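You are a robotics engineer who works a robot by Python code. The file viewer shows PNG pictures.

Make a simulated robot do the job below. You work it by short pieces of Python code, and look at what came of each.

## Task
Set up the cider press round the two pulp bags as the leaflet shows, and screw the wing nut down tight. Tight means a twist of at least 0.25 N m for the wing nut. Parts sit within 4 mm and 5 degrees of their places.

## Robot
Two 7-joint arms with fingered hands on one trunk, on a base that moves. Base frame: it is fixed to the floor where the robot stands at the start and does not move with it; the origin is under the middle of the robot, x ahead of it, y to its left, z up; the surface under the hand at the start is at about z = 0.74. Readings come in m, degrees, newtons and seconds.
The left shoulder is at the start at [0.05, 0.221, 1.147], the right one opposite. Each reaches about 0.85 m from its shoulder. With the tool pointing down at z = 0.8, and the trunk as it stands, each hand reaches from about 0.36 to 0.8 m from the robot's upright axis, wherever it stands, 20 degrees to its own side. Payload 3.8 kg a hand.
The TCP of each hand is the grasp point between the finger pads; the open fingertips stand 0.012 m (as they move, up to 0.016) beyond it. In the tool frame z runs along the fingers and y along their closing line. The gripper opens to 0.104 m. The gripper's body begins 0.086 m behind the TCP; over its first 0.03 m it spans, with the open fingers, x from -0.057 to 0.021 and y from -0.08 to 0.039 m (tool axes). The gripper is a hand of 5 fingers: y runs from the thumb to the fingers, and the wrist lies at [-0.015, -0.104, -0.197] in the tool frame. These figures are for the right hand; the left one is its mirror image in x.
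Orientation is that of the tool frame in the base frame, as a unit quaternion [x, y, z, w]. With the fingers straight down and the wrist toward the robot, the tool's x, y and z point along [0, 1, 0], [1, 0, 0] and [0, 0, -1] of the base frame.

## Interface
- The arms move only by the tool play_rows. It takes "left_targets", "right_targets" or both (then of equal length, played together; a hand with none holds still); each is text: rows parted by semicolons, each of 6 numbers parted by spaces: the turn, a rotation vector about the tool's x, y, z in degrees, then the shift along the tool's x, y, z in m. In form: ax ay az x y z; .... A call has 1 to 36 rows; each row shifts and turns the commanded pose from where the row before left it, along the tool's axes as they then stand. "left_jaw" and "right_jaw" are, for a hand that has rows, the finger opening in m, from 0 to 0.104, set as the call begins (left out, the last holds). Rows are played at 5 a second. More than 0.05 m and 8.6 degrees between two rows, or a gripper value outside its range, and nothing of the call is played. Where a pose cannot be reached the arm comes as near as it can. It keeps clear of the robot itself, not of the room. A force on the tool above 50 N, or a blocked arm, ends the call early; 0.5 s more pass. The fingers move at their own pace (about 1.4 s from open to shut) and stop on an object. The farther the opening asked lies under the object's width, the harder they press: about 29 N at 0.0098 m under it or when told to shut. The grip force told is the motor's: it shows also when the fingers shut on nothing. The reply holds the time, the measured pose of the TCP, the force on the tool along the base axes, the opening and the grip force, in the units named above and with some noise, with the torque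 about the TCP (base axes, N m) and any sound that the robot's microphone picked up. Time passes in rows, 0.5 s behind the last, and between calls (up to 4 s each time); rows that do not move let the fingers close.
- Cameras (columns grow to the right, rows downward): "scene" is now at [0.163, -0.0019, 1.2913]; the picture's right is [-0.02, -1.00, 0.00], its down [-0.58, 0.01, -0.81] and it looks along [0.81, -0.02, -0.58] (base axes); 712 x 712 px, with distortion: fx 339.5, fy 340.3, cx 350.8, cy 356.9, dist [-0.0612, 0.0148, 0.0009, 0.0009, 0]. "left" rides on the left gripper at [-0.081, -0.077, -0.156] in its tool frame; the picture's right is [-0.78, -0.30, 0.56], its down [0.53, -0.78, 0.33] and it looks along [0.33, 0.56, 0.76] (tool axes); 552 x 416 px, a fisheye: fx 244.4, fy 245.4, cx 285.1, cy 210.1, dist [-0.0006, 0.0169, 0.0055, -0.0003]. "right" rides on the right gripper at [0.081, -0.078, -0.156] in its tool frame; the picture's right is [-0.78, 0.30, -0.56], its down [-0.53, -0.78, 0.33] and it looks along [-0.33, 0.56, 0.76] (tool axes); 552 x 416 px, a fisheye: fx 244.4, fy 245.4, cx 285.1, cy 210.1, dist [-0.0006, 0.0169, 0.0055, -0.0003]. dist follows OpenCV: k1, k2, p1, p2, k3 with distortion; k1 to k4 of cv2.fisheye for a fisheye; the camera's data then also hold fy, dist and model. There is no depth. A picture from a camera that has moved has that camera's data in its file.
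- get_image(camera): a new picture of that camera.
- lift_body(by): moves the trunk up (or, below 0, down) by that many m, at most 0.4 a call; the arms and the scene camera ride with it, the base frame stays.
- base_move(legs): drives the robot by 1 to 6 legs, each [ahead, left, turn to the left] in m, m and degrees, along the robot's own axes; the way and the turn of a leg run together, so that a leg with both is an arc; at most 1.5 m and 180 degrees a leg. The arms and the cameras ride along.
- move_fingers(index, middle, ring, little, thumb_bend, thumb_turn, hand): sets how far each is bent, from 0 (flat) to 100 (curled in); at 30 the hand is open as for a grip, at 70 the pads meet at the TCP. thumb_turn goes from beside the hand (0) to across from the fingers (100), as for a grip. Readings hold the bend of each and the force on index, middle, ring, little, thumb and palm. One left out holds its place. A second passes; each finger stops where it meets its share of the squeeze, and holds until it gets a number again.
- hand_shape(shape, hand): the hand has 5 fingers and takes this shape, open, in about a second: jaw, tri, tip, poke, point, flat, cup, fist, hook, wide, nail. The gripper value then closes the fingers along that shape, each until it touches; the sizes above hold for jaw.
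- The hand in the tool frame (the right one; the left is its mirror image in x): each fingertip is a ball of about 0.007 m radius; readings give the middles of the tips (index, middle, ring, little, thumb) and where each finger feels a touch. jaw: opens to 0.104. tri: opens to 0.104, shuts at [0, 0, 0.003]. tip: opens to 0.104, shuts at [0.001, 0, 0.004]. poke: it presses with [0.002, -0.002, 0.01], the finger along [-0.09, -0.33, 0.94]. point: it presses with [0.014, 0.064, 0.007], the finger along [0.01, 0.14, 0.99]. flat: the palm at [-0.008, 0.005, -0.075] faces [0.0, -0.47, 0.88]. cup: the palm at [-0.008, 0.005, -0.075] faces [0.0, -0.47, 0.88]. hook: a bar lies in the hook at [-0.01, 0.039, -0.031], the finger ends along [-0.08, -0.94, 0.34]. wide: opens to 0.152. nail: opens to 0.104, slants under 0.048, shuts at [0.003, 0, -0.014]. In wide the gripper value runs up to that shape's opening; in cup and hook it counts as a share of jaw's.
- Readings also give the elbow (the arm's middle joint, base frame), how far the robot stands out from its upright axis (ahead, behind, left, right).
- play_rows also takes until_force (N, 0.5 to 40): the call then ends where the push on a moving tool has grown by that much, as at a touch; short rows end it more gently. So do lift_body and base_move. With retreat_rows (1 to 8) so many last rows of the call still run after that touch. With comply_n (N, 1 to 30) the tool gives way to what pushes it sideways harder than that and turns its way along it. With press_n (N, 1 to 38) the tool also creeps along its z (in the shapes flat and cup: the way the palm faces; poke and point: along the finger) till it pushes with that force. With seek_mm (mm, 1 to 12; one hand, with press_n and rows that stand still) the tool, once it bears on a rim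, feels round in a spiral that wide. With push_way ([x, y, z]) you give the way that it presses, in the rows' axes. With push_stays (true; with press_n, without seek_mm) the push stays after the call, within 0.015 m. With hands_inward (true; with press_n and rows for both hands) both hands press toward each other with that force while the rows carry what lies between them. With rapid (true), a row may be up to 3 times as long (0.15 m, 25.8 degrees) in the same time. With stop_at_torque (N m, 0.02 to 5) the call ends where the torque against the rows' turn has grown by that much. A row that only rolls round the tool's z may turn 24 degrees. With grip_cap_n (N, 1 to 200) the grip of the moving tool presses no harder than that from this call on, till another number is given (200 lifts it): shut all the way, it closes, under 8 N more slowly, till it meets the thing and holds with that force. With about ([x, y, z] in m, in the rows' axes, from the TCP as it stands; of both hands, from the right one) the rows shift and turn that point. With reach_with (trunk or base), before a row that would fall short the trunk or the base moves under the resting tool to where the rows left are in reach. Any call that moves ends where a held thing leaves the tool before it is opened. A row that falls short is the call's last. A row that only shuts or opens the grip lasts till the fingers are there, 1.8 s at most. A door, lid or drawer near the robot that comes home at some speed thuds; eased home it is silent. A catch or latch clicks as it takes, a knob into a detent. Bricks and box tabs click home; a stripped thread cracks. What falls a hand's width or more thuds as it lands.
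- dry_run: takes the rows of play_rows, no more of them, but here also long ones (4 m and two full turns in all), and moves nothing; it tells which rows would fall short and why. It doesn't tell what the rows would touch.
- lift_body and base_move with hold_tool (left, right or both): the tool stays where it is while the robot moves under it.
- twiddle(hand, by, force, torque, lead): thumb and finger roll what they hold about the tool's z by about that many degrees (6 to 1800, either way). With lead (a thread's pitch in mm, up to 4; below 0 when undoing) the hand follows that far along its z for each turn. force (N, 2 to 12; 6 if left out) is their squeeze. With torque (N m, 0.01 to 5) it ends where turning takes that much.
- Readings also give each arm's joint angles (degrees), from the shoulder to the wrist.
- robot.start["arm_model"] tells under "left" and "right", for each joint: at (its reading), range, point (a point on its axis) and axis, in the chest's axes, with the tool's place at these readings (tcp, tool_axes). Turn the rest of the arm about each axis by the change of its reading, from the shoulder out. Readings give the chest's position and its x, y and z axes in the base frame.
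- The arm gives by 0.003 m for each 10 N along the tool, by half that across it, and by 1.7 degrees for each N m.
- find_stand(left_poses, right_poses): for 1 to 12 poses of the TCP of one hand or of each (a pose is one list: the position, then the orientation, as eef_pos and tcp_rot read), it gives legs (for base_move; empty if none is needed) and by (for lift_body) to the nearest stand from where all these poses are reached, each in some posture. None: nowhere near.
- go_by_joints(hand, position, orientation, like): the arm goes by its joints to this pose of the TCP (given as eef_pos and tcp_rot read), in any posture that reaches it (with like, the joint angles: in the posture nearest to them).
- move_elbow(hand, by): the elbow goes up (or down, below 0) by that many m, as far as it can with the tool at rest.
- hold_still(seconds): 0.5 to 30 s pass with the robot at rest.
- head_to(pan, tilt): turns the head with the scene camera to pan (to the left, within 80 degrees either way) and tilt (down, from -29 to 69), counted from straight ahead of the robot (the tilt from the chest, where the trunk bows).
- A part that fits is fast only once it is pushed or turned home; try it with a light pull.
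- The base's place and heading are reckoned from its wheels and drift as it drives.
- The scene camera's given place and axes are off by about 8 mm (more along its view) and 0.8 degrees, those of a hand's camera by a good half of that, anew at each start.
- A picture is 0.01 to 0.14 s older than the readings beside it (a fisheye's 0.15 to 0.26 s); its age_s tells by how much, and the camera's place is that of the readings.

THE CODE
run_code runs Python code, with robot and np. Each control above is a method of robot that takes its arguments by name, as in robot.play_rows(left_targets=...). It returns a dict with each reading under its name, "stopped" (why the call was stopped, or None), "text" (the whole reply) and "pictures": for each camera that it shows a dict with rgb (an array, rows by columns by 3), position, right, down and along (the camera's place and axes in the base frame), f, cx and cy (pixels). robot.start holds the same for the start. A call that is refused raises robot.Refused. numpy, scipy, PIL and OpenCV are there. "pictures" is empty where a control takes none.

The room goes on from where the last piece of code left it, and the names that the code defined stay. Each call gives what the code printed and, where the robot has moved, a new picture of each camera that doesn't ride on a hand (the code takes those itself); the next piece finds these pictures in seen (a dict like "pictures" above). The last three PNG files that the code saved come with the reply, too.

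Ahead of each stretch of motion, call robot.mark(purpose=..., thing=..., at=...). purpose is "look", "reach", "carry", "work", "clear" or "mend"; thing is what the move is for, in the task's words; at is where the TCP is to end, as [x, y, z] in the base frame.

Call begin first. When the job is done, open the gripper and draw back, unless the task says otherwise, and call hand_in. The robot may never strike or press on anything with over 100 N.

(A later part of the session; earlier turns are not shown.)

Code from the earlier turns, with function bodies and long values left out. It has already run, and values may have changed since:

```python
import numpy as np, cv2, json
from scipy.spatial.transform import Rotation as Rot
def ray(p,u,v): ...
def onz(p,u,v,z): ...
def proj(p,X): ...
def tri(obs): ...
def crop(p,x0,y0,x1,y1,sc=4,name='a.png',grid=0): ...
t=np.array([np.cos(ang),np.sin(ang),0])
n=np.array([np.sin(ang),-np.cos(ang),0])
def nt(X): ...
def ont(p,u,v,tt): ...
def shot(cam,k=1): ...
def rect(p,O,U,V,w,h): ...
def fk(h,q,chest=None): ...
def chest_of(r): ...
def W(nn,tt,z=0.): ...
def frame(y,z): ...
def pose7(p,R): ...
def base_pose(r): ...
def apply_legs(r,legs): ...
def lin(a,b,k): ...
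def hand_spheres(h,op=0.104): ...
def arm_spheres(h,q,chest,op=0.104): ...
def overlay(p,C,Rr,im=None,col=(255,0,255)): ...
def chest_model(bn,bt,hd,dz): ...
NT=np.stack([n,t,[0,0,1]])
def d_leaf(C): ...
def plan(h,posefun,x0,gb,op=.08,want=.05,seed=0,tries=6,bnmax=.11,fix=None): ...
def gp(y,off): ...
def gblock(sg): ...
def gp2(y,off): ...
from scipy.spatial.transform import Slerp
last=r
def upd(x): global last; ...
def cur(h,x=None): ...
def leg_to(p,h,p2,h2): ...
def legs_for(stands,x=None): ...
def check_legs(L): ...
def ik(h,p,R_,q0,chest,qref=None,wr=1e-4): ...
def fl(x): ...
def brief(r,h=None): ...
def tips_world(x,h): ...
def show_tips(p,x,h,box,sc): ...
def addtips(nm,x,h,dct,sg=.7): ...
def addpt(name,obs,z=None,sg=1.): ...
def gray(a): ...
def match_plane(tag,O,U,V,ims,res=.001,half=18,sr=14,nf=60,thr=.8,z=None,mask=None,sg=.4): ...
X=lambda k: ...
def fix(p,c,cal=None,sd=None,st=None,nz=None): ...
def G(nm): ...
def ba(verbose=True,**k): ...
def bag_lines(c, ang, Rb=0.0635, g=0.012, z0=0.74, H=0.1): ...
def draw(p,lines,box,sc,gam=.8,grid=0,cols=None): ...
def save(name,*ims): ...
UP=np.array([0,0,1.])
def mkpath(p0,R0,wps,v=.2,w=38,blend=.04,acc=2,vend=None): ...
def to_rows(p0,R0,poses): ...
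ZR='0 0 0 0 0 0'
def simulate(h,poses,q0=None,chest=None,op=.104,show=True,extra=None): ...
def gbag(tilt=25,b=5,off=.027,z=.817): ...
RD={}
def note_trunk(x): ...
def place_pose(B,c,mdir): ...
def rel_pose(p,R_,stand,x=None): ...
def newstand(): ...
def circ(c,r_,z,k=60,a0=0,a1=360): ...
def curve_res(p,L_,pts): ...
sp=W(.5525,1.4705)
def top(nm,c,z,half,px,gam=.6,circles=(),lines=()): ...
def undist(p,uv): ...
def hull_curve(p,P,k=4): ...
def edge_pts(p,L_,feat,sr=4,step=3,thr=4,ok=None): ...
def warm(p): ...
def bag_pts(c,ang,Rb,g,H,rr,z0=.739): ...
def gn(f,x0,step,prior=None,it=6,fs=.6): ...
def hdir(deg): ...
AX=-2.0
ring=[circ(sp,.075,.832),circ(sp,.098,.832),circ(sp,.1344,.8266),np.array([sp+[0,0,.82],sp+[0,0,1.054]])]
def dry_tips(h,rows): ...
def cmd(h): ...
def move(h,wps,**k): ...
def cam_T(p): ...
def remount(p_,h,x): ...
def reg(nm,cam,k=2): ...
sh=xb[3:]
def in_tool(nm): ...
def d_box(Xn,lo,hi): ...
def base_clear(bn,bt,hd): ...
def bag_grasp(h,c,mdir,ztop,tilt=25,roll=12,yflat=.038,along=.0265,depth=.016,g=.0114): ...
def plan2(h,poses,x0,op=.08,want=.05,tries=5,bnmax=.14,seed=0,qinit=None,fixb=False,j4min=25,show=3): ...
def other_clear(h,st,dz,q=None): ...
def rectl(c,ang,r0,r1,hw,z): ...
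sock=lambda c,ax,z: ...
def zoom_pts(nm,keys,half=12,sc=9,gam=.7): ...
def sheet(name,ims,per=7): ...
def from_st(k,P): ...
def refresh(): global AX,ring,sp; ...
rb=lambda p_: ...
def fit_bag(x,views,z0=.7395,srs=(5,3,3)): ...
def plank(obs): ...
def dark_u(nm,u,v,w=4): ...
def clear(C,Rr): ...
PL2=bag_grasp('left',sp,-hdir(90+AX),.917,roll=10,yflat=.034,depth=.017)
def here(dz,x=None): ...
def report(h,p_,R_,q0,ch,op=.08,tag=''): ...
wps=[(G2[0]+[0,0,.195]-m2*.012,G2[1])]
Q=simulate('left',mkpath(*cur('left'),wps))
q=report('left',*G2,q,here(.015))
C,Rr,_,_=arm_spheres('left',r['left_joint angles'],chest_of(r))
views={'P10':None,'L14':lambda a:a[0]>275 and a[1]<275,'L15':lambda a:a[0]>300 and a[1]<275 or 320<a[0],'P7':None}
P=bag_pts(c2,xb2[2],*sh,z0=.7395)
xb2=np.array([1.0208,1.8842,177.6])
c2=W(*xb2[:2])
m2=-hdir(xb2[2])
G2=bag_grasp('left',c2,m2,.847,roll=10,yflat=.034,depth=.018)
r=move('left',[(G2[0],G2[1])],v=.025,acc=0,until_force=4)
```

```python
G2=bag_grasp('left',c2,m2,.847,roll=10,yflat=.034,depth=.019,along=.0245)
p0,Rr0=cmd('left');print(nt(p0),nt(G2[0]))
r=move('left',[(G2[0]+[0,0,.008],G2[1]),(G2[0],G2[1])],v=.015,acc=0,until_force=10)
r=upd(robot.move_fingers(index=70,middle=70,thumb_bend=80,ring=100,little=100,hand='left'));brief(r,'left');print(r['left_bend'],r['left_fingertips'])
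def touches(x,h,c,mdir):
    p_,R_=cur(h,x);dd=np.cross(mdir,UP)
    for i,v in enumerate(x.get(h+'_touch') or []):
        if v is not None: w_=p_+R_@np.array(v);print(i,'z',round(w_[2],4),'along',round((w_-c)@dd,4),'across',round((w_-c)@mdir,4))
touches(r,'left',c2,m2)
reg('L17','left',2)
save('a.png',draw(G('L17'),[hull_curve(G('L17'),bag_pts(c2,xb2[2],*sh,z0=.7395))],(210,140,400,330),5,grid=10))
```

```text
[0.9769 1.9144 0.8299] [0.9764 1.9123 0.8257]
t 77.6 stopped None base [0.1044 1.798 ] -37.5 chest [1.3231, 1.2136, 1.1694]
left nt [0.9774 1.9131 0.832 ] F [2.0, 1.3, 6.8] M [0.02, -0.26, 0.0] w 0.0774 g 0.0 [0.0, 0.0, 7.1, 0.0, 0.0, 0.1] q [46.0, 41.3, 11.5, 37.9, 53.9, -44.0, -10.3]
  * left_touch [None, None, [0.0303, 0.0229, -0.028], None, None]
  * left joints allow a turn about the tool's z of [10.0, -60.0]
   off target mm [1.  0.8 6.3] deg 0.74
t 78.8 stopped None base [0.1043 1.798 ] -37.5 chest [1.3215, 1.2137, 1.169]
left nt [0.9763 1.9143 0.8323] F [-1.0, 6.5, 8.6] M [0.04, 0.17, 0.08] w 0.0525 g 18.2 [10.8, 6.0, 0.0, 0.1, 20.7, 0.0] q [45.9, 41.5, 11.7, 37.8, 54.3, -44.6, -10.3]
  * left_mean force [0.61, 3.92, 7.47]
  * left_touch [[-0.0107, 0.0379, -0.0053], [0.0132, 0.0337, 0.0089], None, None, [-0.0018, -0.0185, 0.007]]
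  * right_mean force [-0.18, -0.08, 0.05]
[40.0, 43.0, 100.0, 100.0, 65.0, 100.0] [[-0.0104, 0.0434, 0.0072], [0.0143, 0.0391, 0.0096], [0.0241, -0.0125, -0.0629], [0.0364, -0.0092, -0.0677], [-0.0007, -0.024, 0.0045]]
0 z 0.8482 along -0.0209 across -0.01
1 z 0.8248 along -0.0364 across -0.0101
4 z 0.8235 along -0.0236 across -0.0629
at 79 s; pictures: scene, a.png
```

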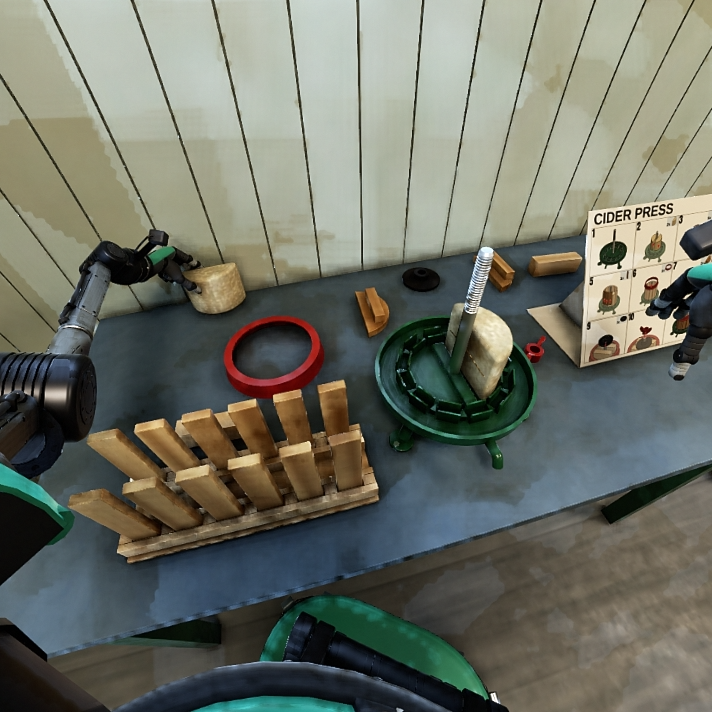

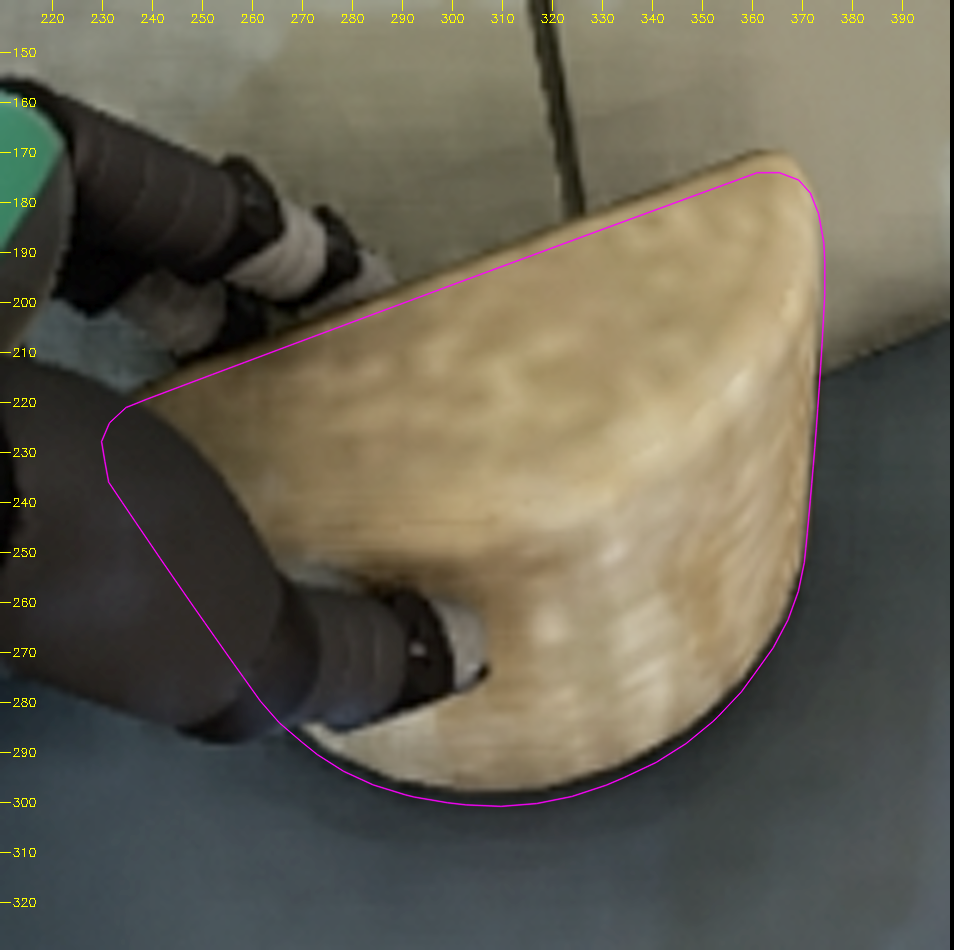

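```python
p0,Rr0=cmd('left')
r=move('left',[(p0+[0,0,.004],Rr0)],v=.02,acc=0,jaw=0.0,grip_cap_n=36,still=3);print(r['left_bend'],r['left_fingertips']);touches(r,'left',c2,m2)
reg('L18','left',2)
p0,Rr0=cmd('left')
robot.mark(purpose='carry',thing='pulp bag',at=fl(PL2[0]))
r=move('left',[(p0+[0,0,.012]-m2*.003,Rr0),(p0+[0,0,.03]-m2*.015,Rr0)],v=.05,still=2);print(r['left_bend'],r['left_fingertips'])
reg('L19','left',2)
save('a.png',draw(G('L18'),[hull_curve(G('L18'),bag_pts(c2,xb2[2],*sh,z0=.7395))],(210,140,400,330),4.5,grid=10),draw(G('L19'),[],(210,140,400,330),4.5,grid=10))
```

```text
t 79.8 stopped None base [0.1044 1.798 ] -37.5 chest [1.3224, 1.2132, 1.1695]
left nt [0.9761 1.914  0.8307] F [1.5, 2.6, 2.4] M [0.1, 0.12, -0.1] w 0.0401 g 28.7 [9.4, 27.0, 0.1, 0.0, 33.1, 0.0] q [46.0, 41.5, 11.6, 37.8, 54.1, -45.1, -10.2]
  * left_mean force [2.08, 2.98, 2.24]
  * left_touch [[-0.0082, 0.0388, -0.0082], [0.01, 0.0349, 0.0076], None, None, [-0.004, -0.0184, 0.0061]]
  * right_mean force [-0.1, -0.32, -0.19]
  * left joints allow a turn about the tool's z of [10.0, -60.0]
   off target mm [-0.9  2.6  1. ] deg 0.45
[40.0, 44.0, 100.0, 100.0, 64.0, 100.0] [[-0.0096, 0.0427, 0.0056], [0.0108, 0.0389, 0.0082], [0.0241, -0.0084, -0.0617], [0.036, -0.0084, -0.0676], [-0.0032, -0.0216, 0.005]]
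0 z 0.848 along -0.0238 across -0.0096
1 z 0.8256 along -0.0336 across -0.0097
4 z 0.8238 along -0.0218 across -0.0635
t 82.3 stopped None base [0.1044 1.7979] -37.5 chest [1.3226, 1.2109, 1.1693]
left nt [0.9616 1.9107 0.8599] F [-0.2, 0.1, -6.0] M [0.15, -0.04, 0.01] w 0.0404 g 29.0 [8.1, 24.8, 0.1, 0.1, 30.0, 0.0] q [37.6, 43.0, 13.5, 52.6, 51.7, -49.6, 0.2]
  * left_mean force [0.01, -0.08, -6.43]
  * left_touch [[-0.011, 0.0384, -0.0048], [0.0116, 0.0342, 0.0068], None, None, [-0.0024, -0.0189, 0.0058]]
  * right_mean force [0.3, 0.1, 0.05]
  * left joints allow a turn about the tool's z of [30.0, -80.0]
   off target mm [-0.4 -1.6 -0.1] deg 0.21
[40.0, 45.0, 100.0, 100.0, 65.0, 99.0] [[-0.0107, 0.0418, 0.0065], [0.0117, 0.0371, 0.0081], [0.0254, -0.0045, -0.0663], [0.0373, -0.0057, -0.0711], [-0.0034, -0.0225, 0.005]]
at 82 s; pictures: scene, a.png
```

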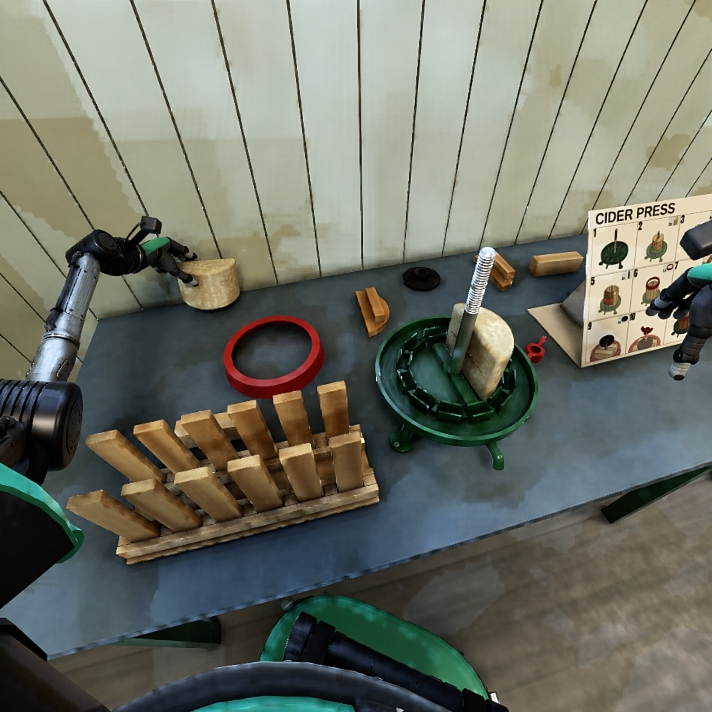

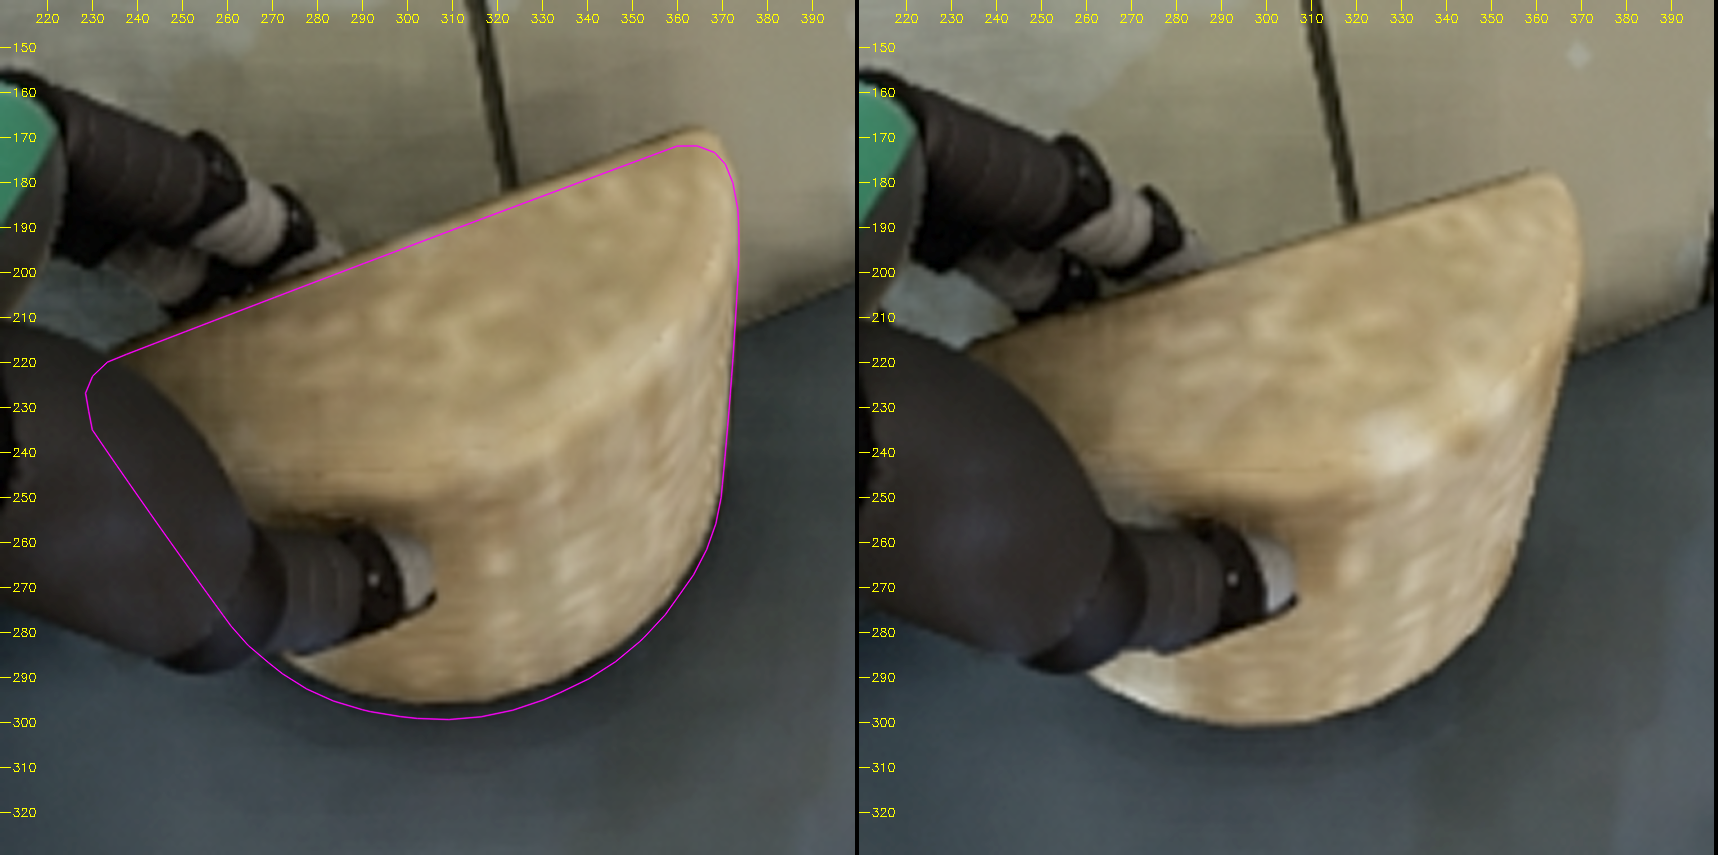

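```python
reg('P12','scene',2)
B0=bag_pts(np.zeros(3),180,*sh,z0=0)   # bag frame: centre at origin, flat side toward +n
def fit_pose(P0_,pos,R_,views,feat=rb,srs=(6,4,3),prior=[.01]*3+[.2]*3,ctr=np.zeros(3),thr=4):
    x=np.zeros(6)
    def mk(x): Q=Rot.from_rotvec(x[3:]).as_matrix();c=pos+R_@ctr;return c+x[:3]+Q@(pos-c),Q@R_
    for sr in srs:
        Gs={a:G(a) for a in views};p_,Q=mk(x)
        E={a:edge_pts(Gs[a],hull_curve(Gs[a],P0_@Q.T+p_),feat(Gs[a]),sr=sr,ok=ok,thr=thr) for a,ok in views.items()}
        def f(x):
            p_,Q=mk(x);P=P0_@Q.T+p_;return np.r_[np.concatenate([curve_res(Gs[a],hull_curve(Gs[a],P),e) for a,e in E.items() if len(e)]),x/np.array(prior)]
        x,e=gn(f,x,[3e-4]*3+[.004]*3)
    print('fit',(NT@x[:3]*1e3).round(1),np.degrees(NT@x[3:]).round(1),np.median(abs(e)).round(2),{a:len(e) for a,e in E.items()});return mk(x)
pA,RA=fit_pose(B0,c2+[0,0,.7395],Rot.from_euler('z',xb2[2]-180,degrees=True).as_matrix(),{'L18':lambda a:a[0]>292 or (a[1]>287 and a[0]>278)},prior=[.005,.005,.0005,.005,.005,.1],ctr=np.array([0,0,.09]))
p18,R18=cur('left',RD['L18']);p19,R19=cur('left',RD['L19'])
pB=p19+R19@R18.T@(pA-p18);RB=R19@R18.T@RA
ctr=RB.T@(p19+R19@[0,.01,.005]-pB)
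Q=Rot.from_rotvec(n*np.radians(5)).as_matrix();c_=pB+RB@ctr
okL=lambda a:a[0]>292 or (a[1]>291 and a[0]>266) or (a[0]<243 and a[1]<218 and a[0]>235)
pB2,RB2=fit_pose(B0,c_+Q@(pB-c_),Q@RB,{'L19':okL,'P12':lambda a:a[1]>285 or a[0]>215},ctr=ctr,prior=[.003]*3+[.2]*3)
print('up',NT@RB2[:,2],'flat normal',NT@(RB2@n))
P=B0@RB2.T+pB2
save('a.png',draw(G('L19'),[hull_curve(G('L19'),P)],(210,140,400,330),4.5,grid=10),draw(G('P12'),[hull_curve(G('P12'),P)],(150,230,260,330),8,grid=10))
```

```text
fit [ 3.  -1.8 -0.1] [-0.3 -0.6  0.4] 0.12 {'L18': 92}
fit [-1.   0.6 -0.5] [ 4.  -0.6  3.3] 0.21 {'L19': 93, 'P12': 45}
up [-0.0176 -0.1498  0.9886] flat normal [0.9995 0.0238 0.0214]
at 82 s; pictures: a.png
```

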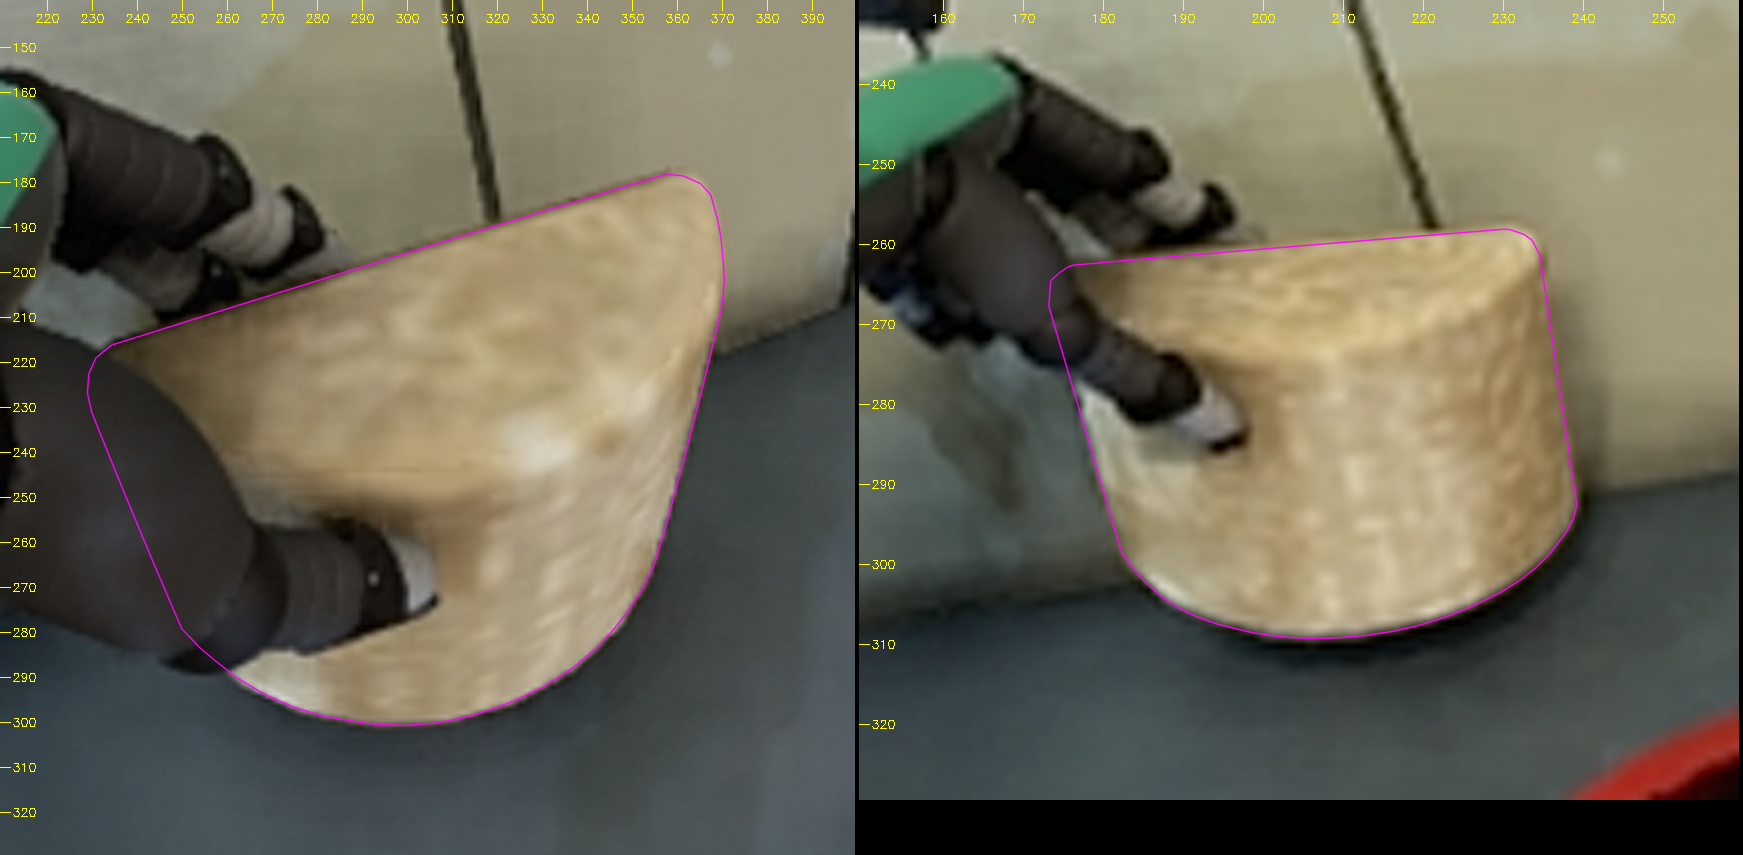

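```python
p0,Rr0=cmd('left')
ax=np.cross(RB2[:,2],UP);Q=Rot.from_rotvec(ax/np.linalg.norm(ax)*np.arcsin(np.linalg.norm(ax))).as_matrix()
pin=p19+R19@[0,.01,.005];pB3=pin+Q@(pB2-pin);p1=pin+Q@(p0-pin);drop=pB3[2]-.7395;print(drop)
robot.mark(purpose='mend',thing='pulp bag',at=fl(p1-[0,0,drop]))
r=move('left',[(p1-[0,0,drop-.008],Q@Rr0)],v=.05,w=20,quiet=True,acc=1)
r=move('left',[(p1-[0,0,drop+.003],Q@Rr0)],v=.025,acc=0,until_force=9)
r=upd(robot.play_rows(left_targets=ZR,left_jaw=0.085));brief(r,'left');print(r['left_bend'],r['left_fingertips'])
reg('L20','left',2);reg('P13','scene',2)
Rb=Q@RB2;a_=np.degrees(np.arctan2((Rb@n)@t,(Rb@n)@n))+180
xb2=fit_bag(np.array([*nt(pB3)[:2],a_]),{'L20':lambda a:a[0]>290 and a[1]<270 or a[0]>318,'P13':lambda a:a[1]>295 or a[0]>220},srs=(7,5,3))
c2=W(*xb2[:2]);m2=-hdir(xb2[2]);P=bag_pts(c2,xb2[2],*sh,z0=.7395)
save('a.png',draw(G('L20'),[hull_curve(G('L20'),P)],(210,140,400,330),4.5,grid=10),draw(G('P13'),[hull_curve(G('P13'),P)],(150,235,260,335),8,grid=10))
```

```text
0.02806880782839949
t 84.5 stopped None base [0.1044 1.798 ] -37.5 chest [1.3222, 1.2117, 1.1696]
left nt [0.9611 1.9142 0.8312] F [1.3, -0.3, -0.1] M [0.03, -0.04, -0.01] w 0.04 g 29.3 [7.9, 25.8, 0.0, 0.1, 29.8, 0.0] q [39.9, 40.8, 18.5, 41.9, 62.3, -47.2, -12.0]
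  * left_touch [[-0.0123, 0.0388, -0.0037], [0.0123, 0.0335, 0.007], None, None, [-0.003, -0.018, 0.006]]
  * left joints allow a turn about the tool's z of [10.0, -70.0]
   off target mm [-0.6  1.5  2.7] deg 0.3
t 86.8 stopped None base [0.1043 1.798 ] -37.5 chest [1.3221, 1.212, 1.1695]
left nt [0.9612 1.9146 0.8312] F [-1.2, 1.8, -0.2] M [-0.02, 0.01, 0.11] w 0.0898 g 0.0 [0.0, 0.0, 1.5, 0.0, 0.0, 0.1] q [40.0, 40.8, 18.5, 41.7, 62.3, -47.2, -12.1]
  * left_mean force [0.19, 0.66, -0.47]
  * left_touch [None, None, [0.024, 0.027, -0.0312], None, None]
  * right_mean force [-0.01, 0.24, 0.19]
  * left joints allow a turn about the tool's z of [10.0, -70.0]
[30.0, 37.0, 95.0, 96.0, 37.0, 98.0] [[-0.0084, 0.0576, 0.0028], [0.0093, 0.0494, 0.0043], [0.0248, -0.0075, -0.055], [0.0363, -0.008, -0.0614], [-0.0003, -0.0496, 0.003]]
[  1.0104   1.8838 179.9594] 0.3328949774597291 {'L20': 73, 'P13': 40}
at 87 s; pictures: scene, a.png
```

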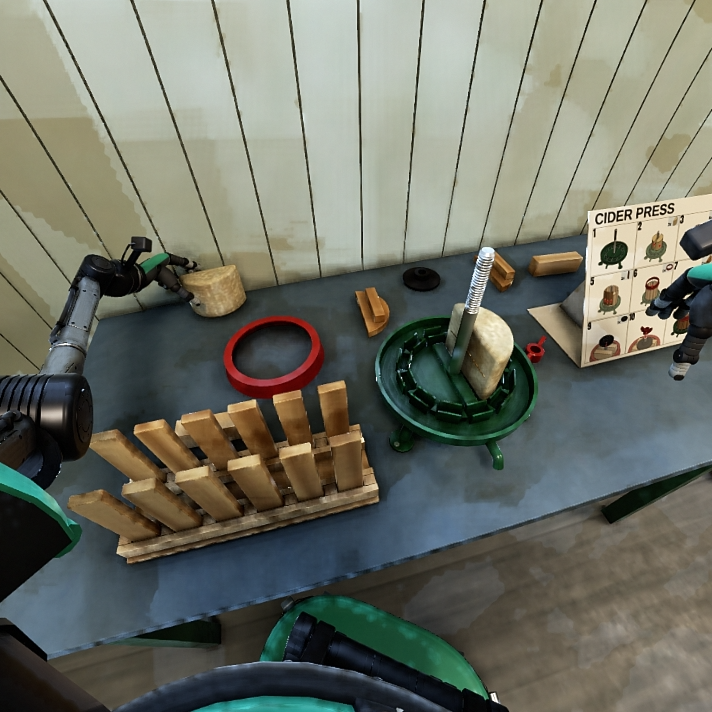

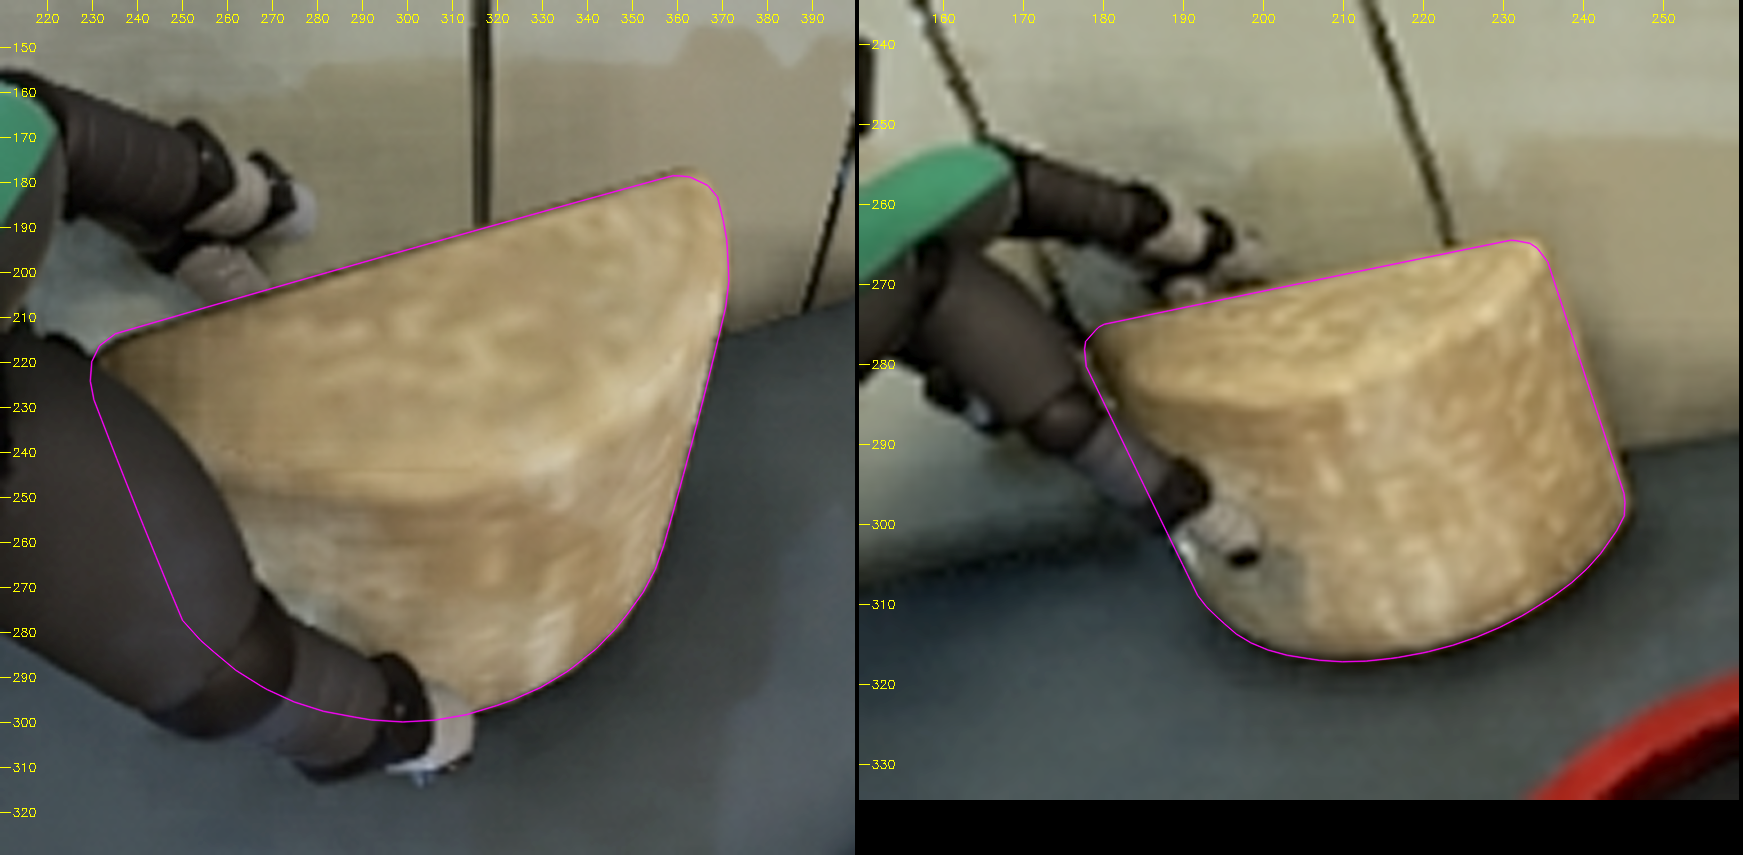

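```python
G2=bag_grasp('left',c2,m2,.848,tilt=21,roll=7,yflat=.023,depth=.024,along=.0255,g=.0104)
print(nt(G2[0]))
r=move('left',[(G2[0]+[0,0,.016]-m2*.006,G2[1]),(G2[0]+[0,0,.014],G2[1])],v=.04,w=25,jaw=.066,acc=1)
r=move('left',[(G2[0]-[0,0,.003],G2[1])],v=.02,acc=0,until_force=12);touches(r,'left',c2,m2)
```

```text
[0.9767 1.9108 0.8249]
t 88.9 stopped None base [0.1044 1.7979] -37.5 chest [1.322, 1.2117, 1.1695]
left nt [0.9754 1.9121 0.8381] F [0.7, 0.8, 0.1] M [-0.01, 0.0, -0.03] w 0.0674 g 0.0 [0.1, 0.0, 0.0, 0.0, 0.0, 0.0] q [46.0, 42.1, 7.7, 42.2, 45.5, -47.3, 1.7]
  * left joints allow a turn about the tool's z of [20.0, -50.0]
   off target mm [-1.3  1.3 -0.8] deg 0.16
t 91.0 stopped stopped in row 5 (left hand): the force on the tool changed by as much as was asked; the commanded pose now lies on the row's line, as far along as the tool got base [0.1044 1.798 ] -37.5 chest [1.3223, 1.2138, 1.1693]
left nt [0.9792 1.9126 0.8302] F [0.8, 0.2, 1.4] M [0.02, -0.07, 0.02] w 0.0683 g 0.1 [0.0, 0.0, 2.0, 0.0, 0.3, 0.0] q [46.7, 41.5, 7.3, 39.9, 45.0, -44.8, 0.0]
  * left_touch [None, None, [0.032, 0.0219, -0.0281], None, [-0.0023, -0.0346, 0.0045]]
  * left joints allow a turn about the tool's z of [10.0, -50.0]
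  * stopped in row 5 (left hand) the force on the tool changed by as much as was asked; the commanded pose now lies on the row's line, as far along as the tool got
   off target mm [2.5 1.8 8.3] deg 1.36
2 z 0.8485 along -0.0684 across -0.0115
4 z 0.8219 along -0.0251 across -0.065
at 91 s; pictures: scene
```

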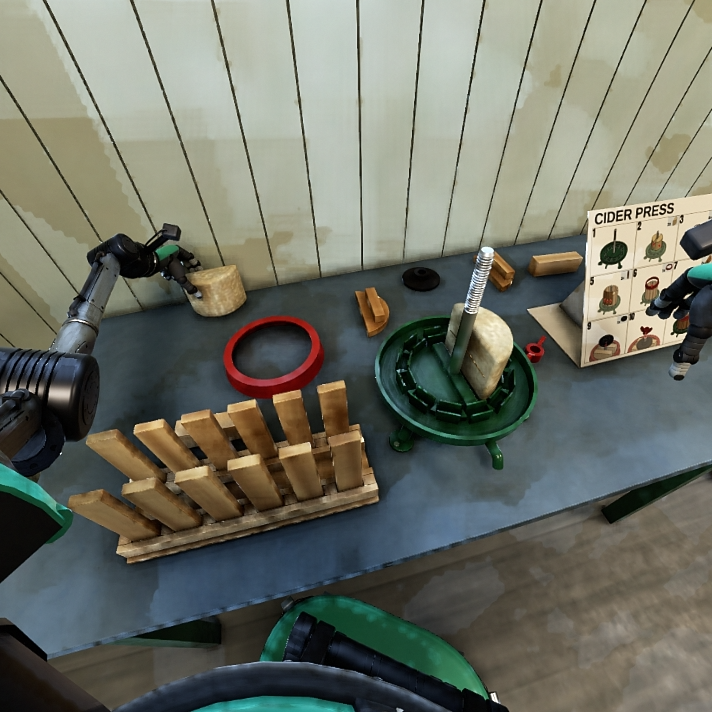

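```python
p0,Rr0=cmd('left')
r=move('left',[(p0-[0,0,.003]-t*.001,Rr0)],v=.01,acc=0,jaw=0.0,grip_cap_n=36,still=5);print(r['left_bend'],r['left_fingertips']);touches(r,'left',c2,m2)
reg('L21','left',2)
p0,Rr0=cmd('left')
robot.mark(purpose='carry',thing='pulp bag',at=fl(PL2[0]))
r=move('left',[(p0+[0,0,.035]-m2*.005,Rr0)],v=.05,still=2);print(r['left_bend'],r['left_fingertips'])
reg('L22','left',2);reg('P14','scene',2)
save('a.png',draw(G('L21'),[hull_curve(G('L21'),bag_pts(c2,xb2[2],*sh,z0=.7395))],(210,140,400,330),4.5,grid=10),draw(G('L22'),[],(210,140,400,330),4.5,grid=10))
```

```text
t 92.9 stopped None base [0.1044 1.798 ] -37.5 chest [1.3227, 1.2138, 1.1694]
left nt [0.9806 1.9131 0.8292] F [2.7, -0.8, 4.6] M [0.3, -0.08, -0.18] w 0.0432 g 28.9 [13.3, 12.7, 8.0, 0.1, 26.2, 0.0] q [47.2, 41.4, 7.1, 39.3, 45.0, -44.6, -0.6]
  * left_mean force [1.21, 0.84, 5.78]
  * left_touch [[-0.0094, 0.0179, 0.0029], [0.0085, 0.0169, 0.0028], [0.0324, 0.0199, -0.0286], None, [-0.0017, -0.0358, 0.0036]]
  * right_mean force [-0.11, -0.15, -0.1]
  * left joints allow a turn about the tool's z of [10.0, -50.0]
   off target mm [0.7 3.  3.8] deg 0.62
[58.0, 60.0, 97.0, 99.0, 49.0, 100.0] [[-0.008, 0.0217, 0.0041], [0.0088, 0.0207, 0.003], [0.0246, -0.0057, -0.0583], [0.0368, -0.0078, -0.0648], [-0.0004, -0.0389, 0.0037]]
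0 z 0.8322 along -0.0193 across -0.0122
1 z 0.8261 along -0.0362 across -0.0123
2 z 0.8477 along -0.0694 across -0.0122
4 z 0.8213 along -0.0266 across -0.0649
t 95.4 stopped None base [0.1044 1.7979] -37.5 chest [1.3235, 1.2114, 1.1697]
left nt [0.9746 1.9106 0.8601] F [-0.5, -0.4, -6.3] M [0.1, -0.16, 0.01] w 0.0352 g 28.8 [14.0, 13.4, 4.3, 0.0, 26.5, 0.0] q [43.7, 43.1, 8.0, 48.6, 43.5, -50.3, 6.0]
  * left_mean force [-0.23, 0.0, -6.59]
  * left_touch [[-0.0094, 0.0171, 0.003], [0.0073, 0.0163, 0.0028], [0.0305, 0.0112, -0.0349], None, [-0.0022, -0.0374, 0.0042]]
  * right_mean force [-0.02, -0.08, -0.09]
  * left joints allow a turn about the tool's z of [30.0, -60.0]
   off target mm [ 0.2  0.6 -0.2] deg 0.25
[59.0, 60.0, 100.0, 100.0, 51.0, 99.0] [[-0.0085, 0.021, 0.0048], [0.0077, 0.0204, 0.0039], [0.0252, -0.0043, -0.0653], [0.0368, -0.0062, -0.0705], [-0.0007, -0.0424, 0.0033]]
at 95 s; pictures: scene, a.png
```

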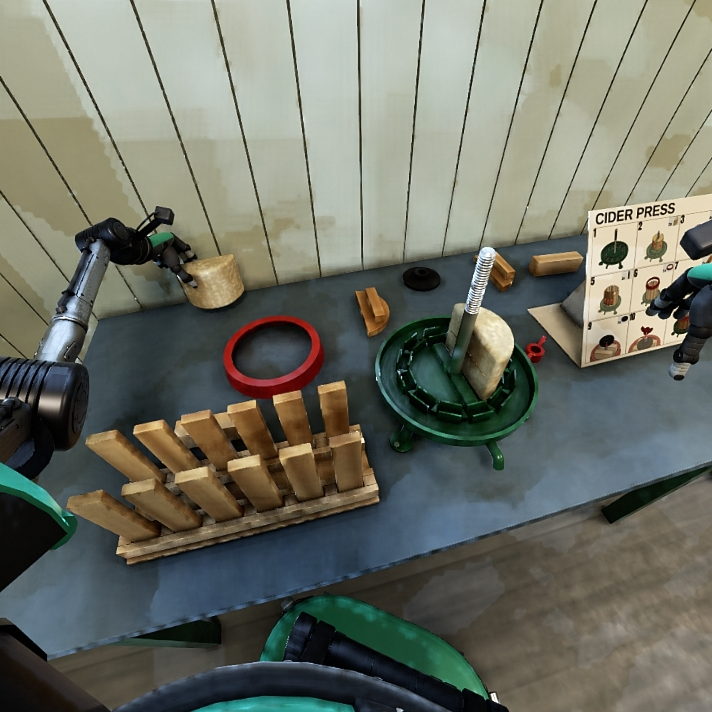

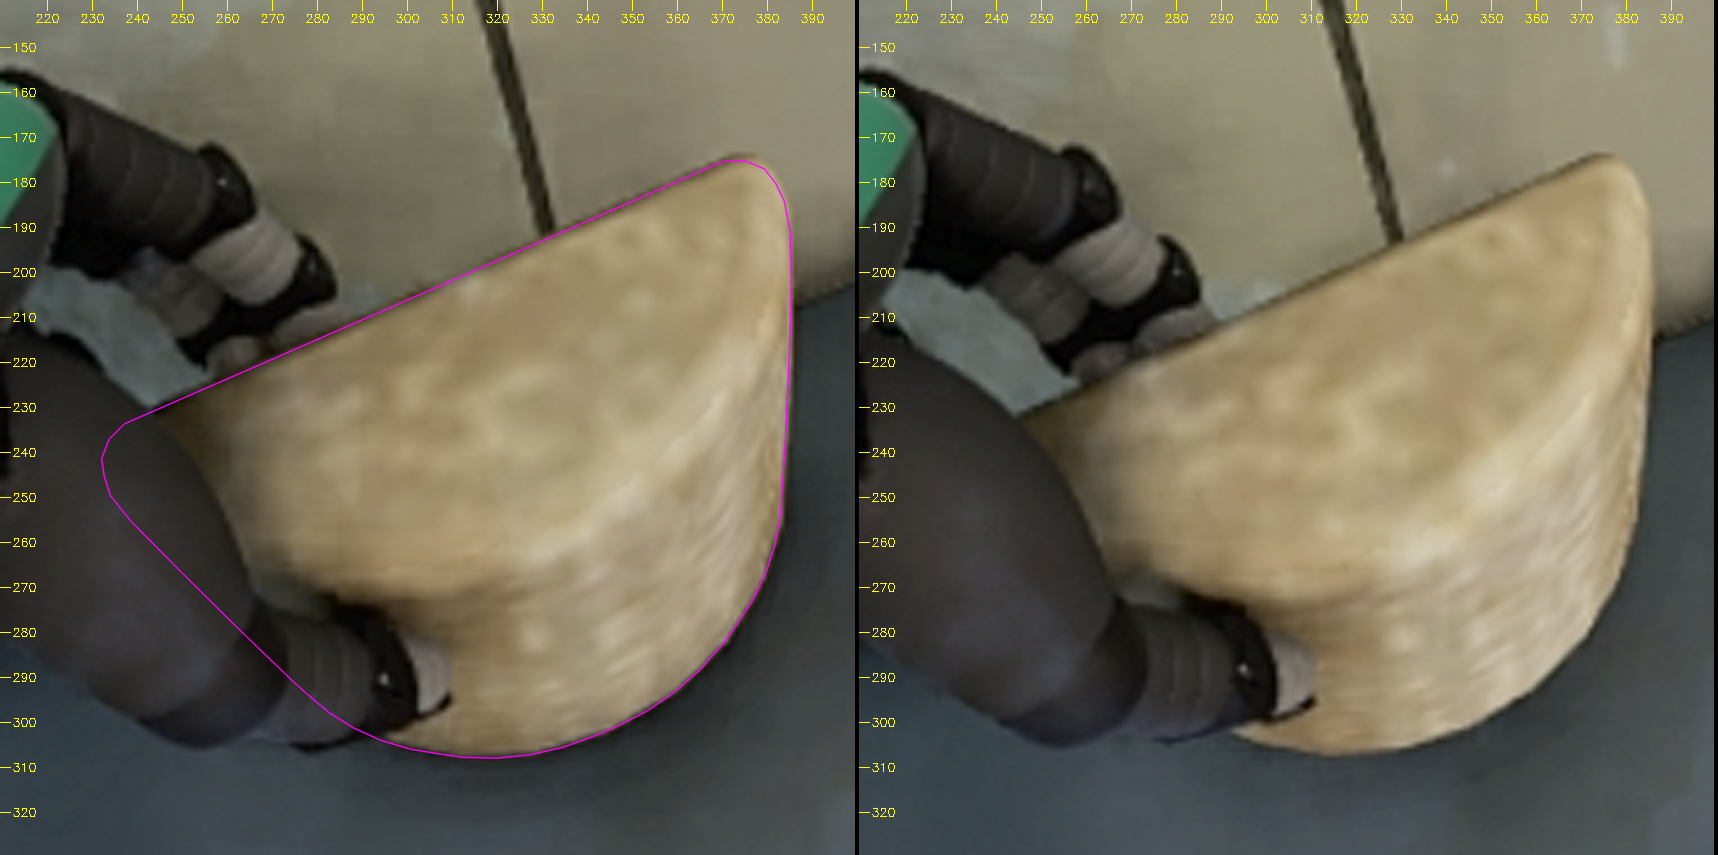

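```python
p21,R21=cur('left',RD['L21']);p22,R22=cur('left',RD['L22'])
pA=c2+[0,0,.7395];RA=Rot.from_euler('z',xb2[2]-180,degrees=True).as_matrix()
pB=p22+R22@R21.T@(pA-p21);RB=R22@R21.T@RA;ctr=RB.T@(p22+R22@[0,0,.005]-pB)
okL=lambda a:a[0]>296 or (a[0]<256 and a[1]<232 and a[0]>247)
pB2,RB2=fit_pose(B0,pB,RB,{'L22':okL,'P14':lambda a:a[1]>285 or a[0]>215},ctr=ctr,prior=[.002]*3+[.03]*3,srs=(4,3))
print('up',NT@RB2[:,2],'flat normal',NT@(RB2@n))
BAG2=dict(c=R22.T@(pB2-p22),m=R22.T@RB2@n,up=R22.T@RB2[:,2]);BAGT=(B0@RB2.T+pB2-p22)@R22
pp,Rp=place_pose(BAG2,sp+[0,0,.809]+hdir(90+AX)*.0025,-hdir(90+AX));print(nt(pp))
r=upd(robot.lift_body(by=0.125));note_trunk(r);brief(r,'left')
p0,Rr0=cmd('left')
S_=Slerp([0,1],Rot.from_matrix([Rr0,Rp]))
wps=[(W(.80,1.72,1.0),S_(.55).as_matrix()),(pp+[0,0,.07]+t*.06+n*.03,S_(.97).as_matrix()),(pp+[0,0,.042]+t*.006+n*.002,Rp)]
ps=mkpath(p0,Rr0,wps,v=[.17,.15,.08]);Q=simulate('left',ps,op=.05)
for q in Q[::3]:
    C,Rr,T,RT=arm_spheres('left',q,chest_of(last),.05);cl=clear(C,Rr);cb=clear(BAGT[::7]@RT.T+T,np.zeros(len(BAGT[::7])));print(q.round(),cl[0].min().round(3),cl[3].min().round(3),'bag',cb[0].min().round(3),cb[3].min().round(3),(BAGT@RT.T+T)[:,2].min().round(3))
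```

```text
fit [-0.9 -0.8 -0.7] [ 0.1 -1.6  0.7] 0.24 {'L22': 99, 'P14': 45}
up [-0.0209  0.0027  0.9998] flat normal [0.9997 0.0143 0.0209]
[0.5864 1.5023 0.8994]
t 97.5 stopped None base [0.1043 1.798 ] -37.5 chest [1.3197, 1.2385, 1.295]
left nt [0.9744 1.9102 0.9831] F [-0.4, -0.3, -6.3] M [0.1, -0.18, 0.04] w 0.0351 g 29.4 [14.1, 13.4, 4.5, 0.0, 26.7, 0.1] q [49.9, 38.8, 9.5, 34.2, 38.0, -46.6, -1.5]
  * left_touch [[-0.0089, 0.0172, 0.0037], [0.0084, 0.0167, 0.0033], [0.0315, 0.0108, -0.0337], None, [-0.0004, -0.0365, 0.0043]]
sim 22 rows; end q [ 42.   9. -16.  60.  62. -80. -42.] err 0.0 clear leaf/wall/table/spindle [0.11  0.024 0.188 0.008]
[ 48.  39.  10.  37.  39. -48.  -2.] 0.188 0.47 bag 0.389 0.517 0.895
[ 38.  36.  11.  55.  49. -60. -10.] 0.15 0.428 bag 0.313 0.411 0.9
[ 35.  33.   8.  64.  57. -70. -20.] 0.135 0.369 bag 0.231 0.3 0.906
[ 35.  29.   3.  69.  61. -77. -27.] 0.125 0.278 bag 0.149 0.203 0.904
[ 35.  24.  -3.  72.  63. -81. -31.] 0.114 0.182 bag 0.089 0.126 0.893
[ 37.  18. -10.  70.  64. -84. -37.] 0.112 0.086 bag 0.069 0.077 0.882
[ 40.  13. -14.  65.  63. -82. -40.] 0.115 0.031 bag 0.097 0.054 0.864
[ 42.   9. -16.  60.  62. -80. -42.] 0.119 0.008 bag 0.12 0.047 0.851
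at 97 s; pictures: scene
```

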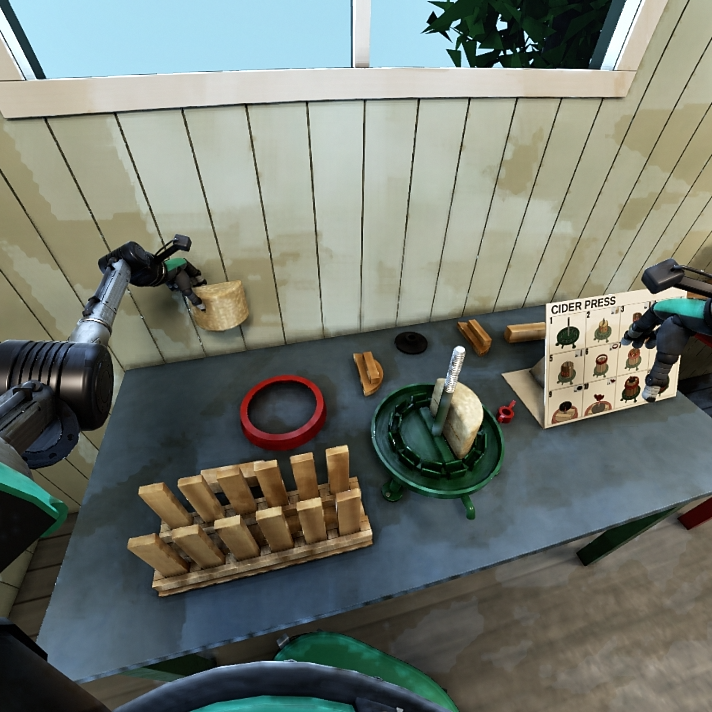

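```python
r=move('left',wps,v=[.17,.15,.08])
reg('L23','left',2);reg('R23','right',2);reg('P15','scene',2)
p_,R_=cur('left');Pw=BAGT@R_.T+p_;P1w=bag_pts(sp-hdir(90+AX)*.0028,-90+AX,*sh,z0=.809)
print('bag centre',nt(p_+R_@BAG2['c']-sp))
save('a.png',draw(G('L23'),[hull_curve(G('L23'),Pw),hull_curve(G('L23'),P1w)]+ring,(220,90,450,350),4,gam=.6),draw(G('P15'),[hull_curve(G('P15'),Pw)]+ring,(360,335,520,525),5.5,gam=.6))
save('b.png',draw(G('R23'),[hull_curve(G('R23'),Pw)]+ring,(0,90,170,320),5,gam=.6))
```

```text
t 102.4 stopped None base [0.1044 1.7979] -37.5 chest [1.3181, 1.2392, 1.2956]
left nt [0.5876 1.5075 0.9412] F [0.8, -0.5, -7.0] M [-0.18, -0.07, 0.0] w 0.0343 g 28.7 [13.9, 13.3, 4.5, 0.1, 25.9, 0.0] q [43.0, 12.8, -22.4, 59.6, 67.7, -76.3, -40.8]
  * left_touch [[-0.0092, 0.0183, 0.0035], [0.008, 0.0171, 0.0037], [0.0307, 0.0101, -0.0359], None, [-0.0023, -0.0354, 0.0044]]
  * left joints allow a turn about the tool's z of [20.0, -140.0]
   off target mm [-0.8 -0.8 -0.2] deg 0.33
bag centre [0.0017 0.0073 0.8508]
at 102 s; pictures: scene, a.png, b.png
```

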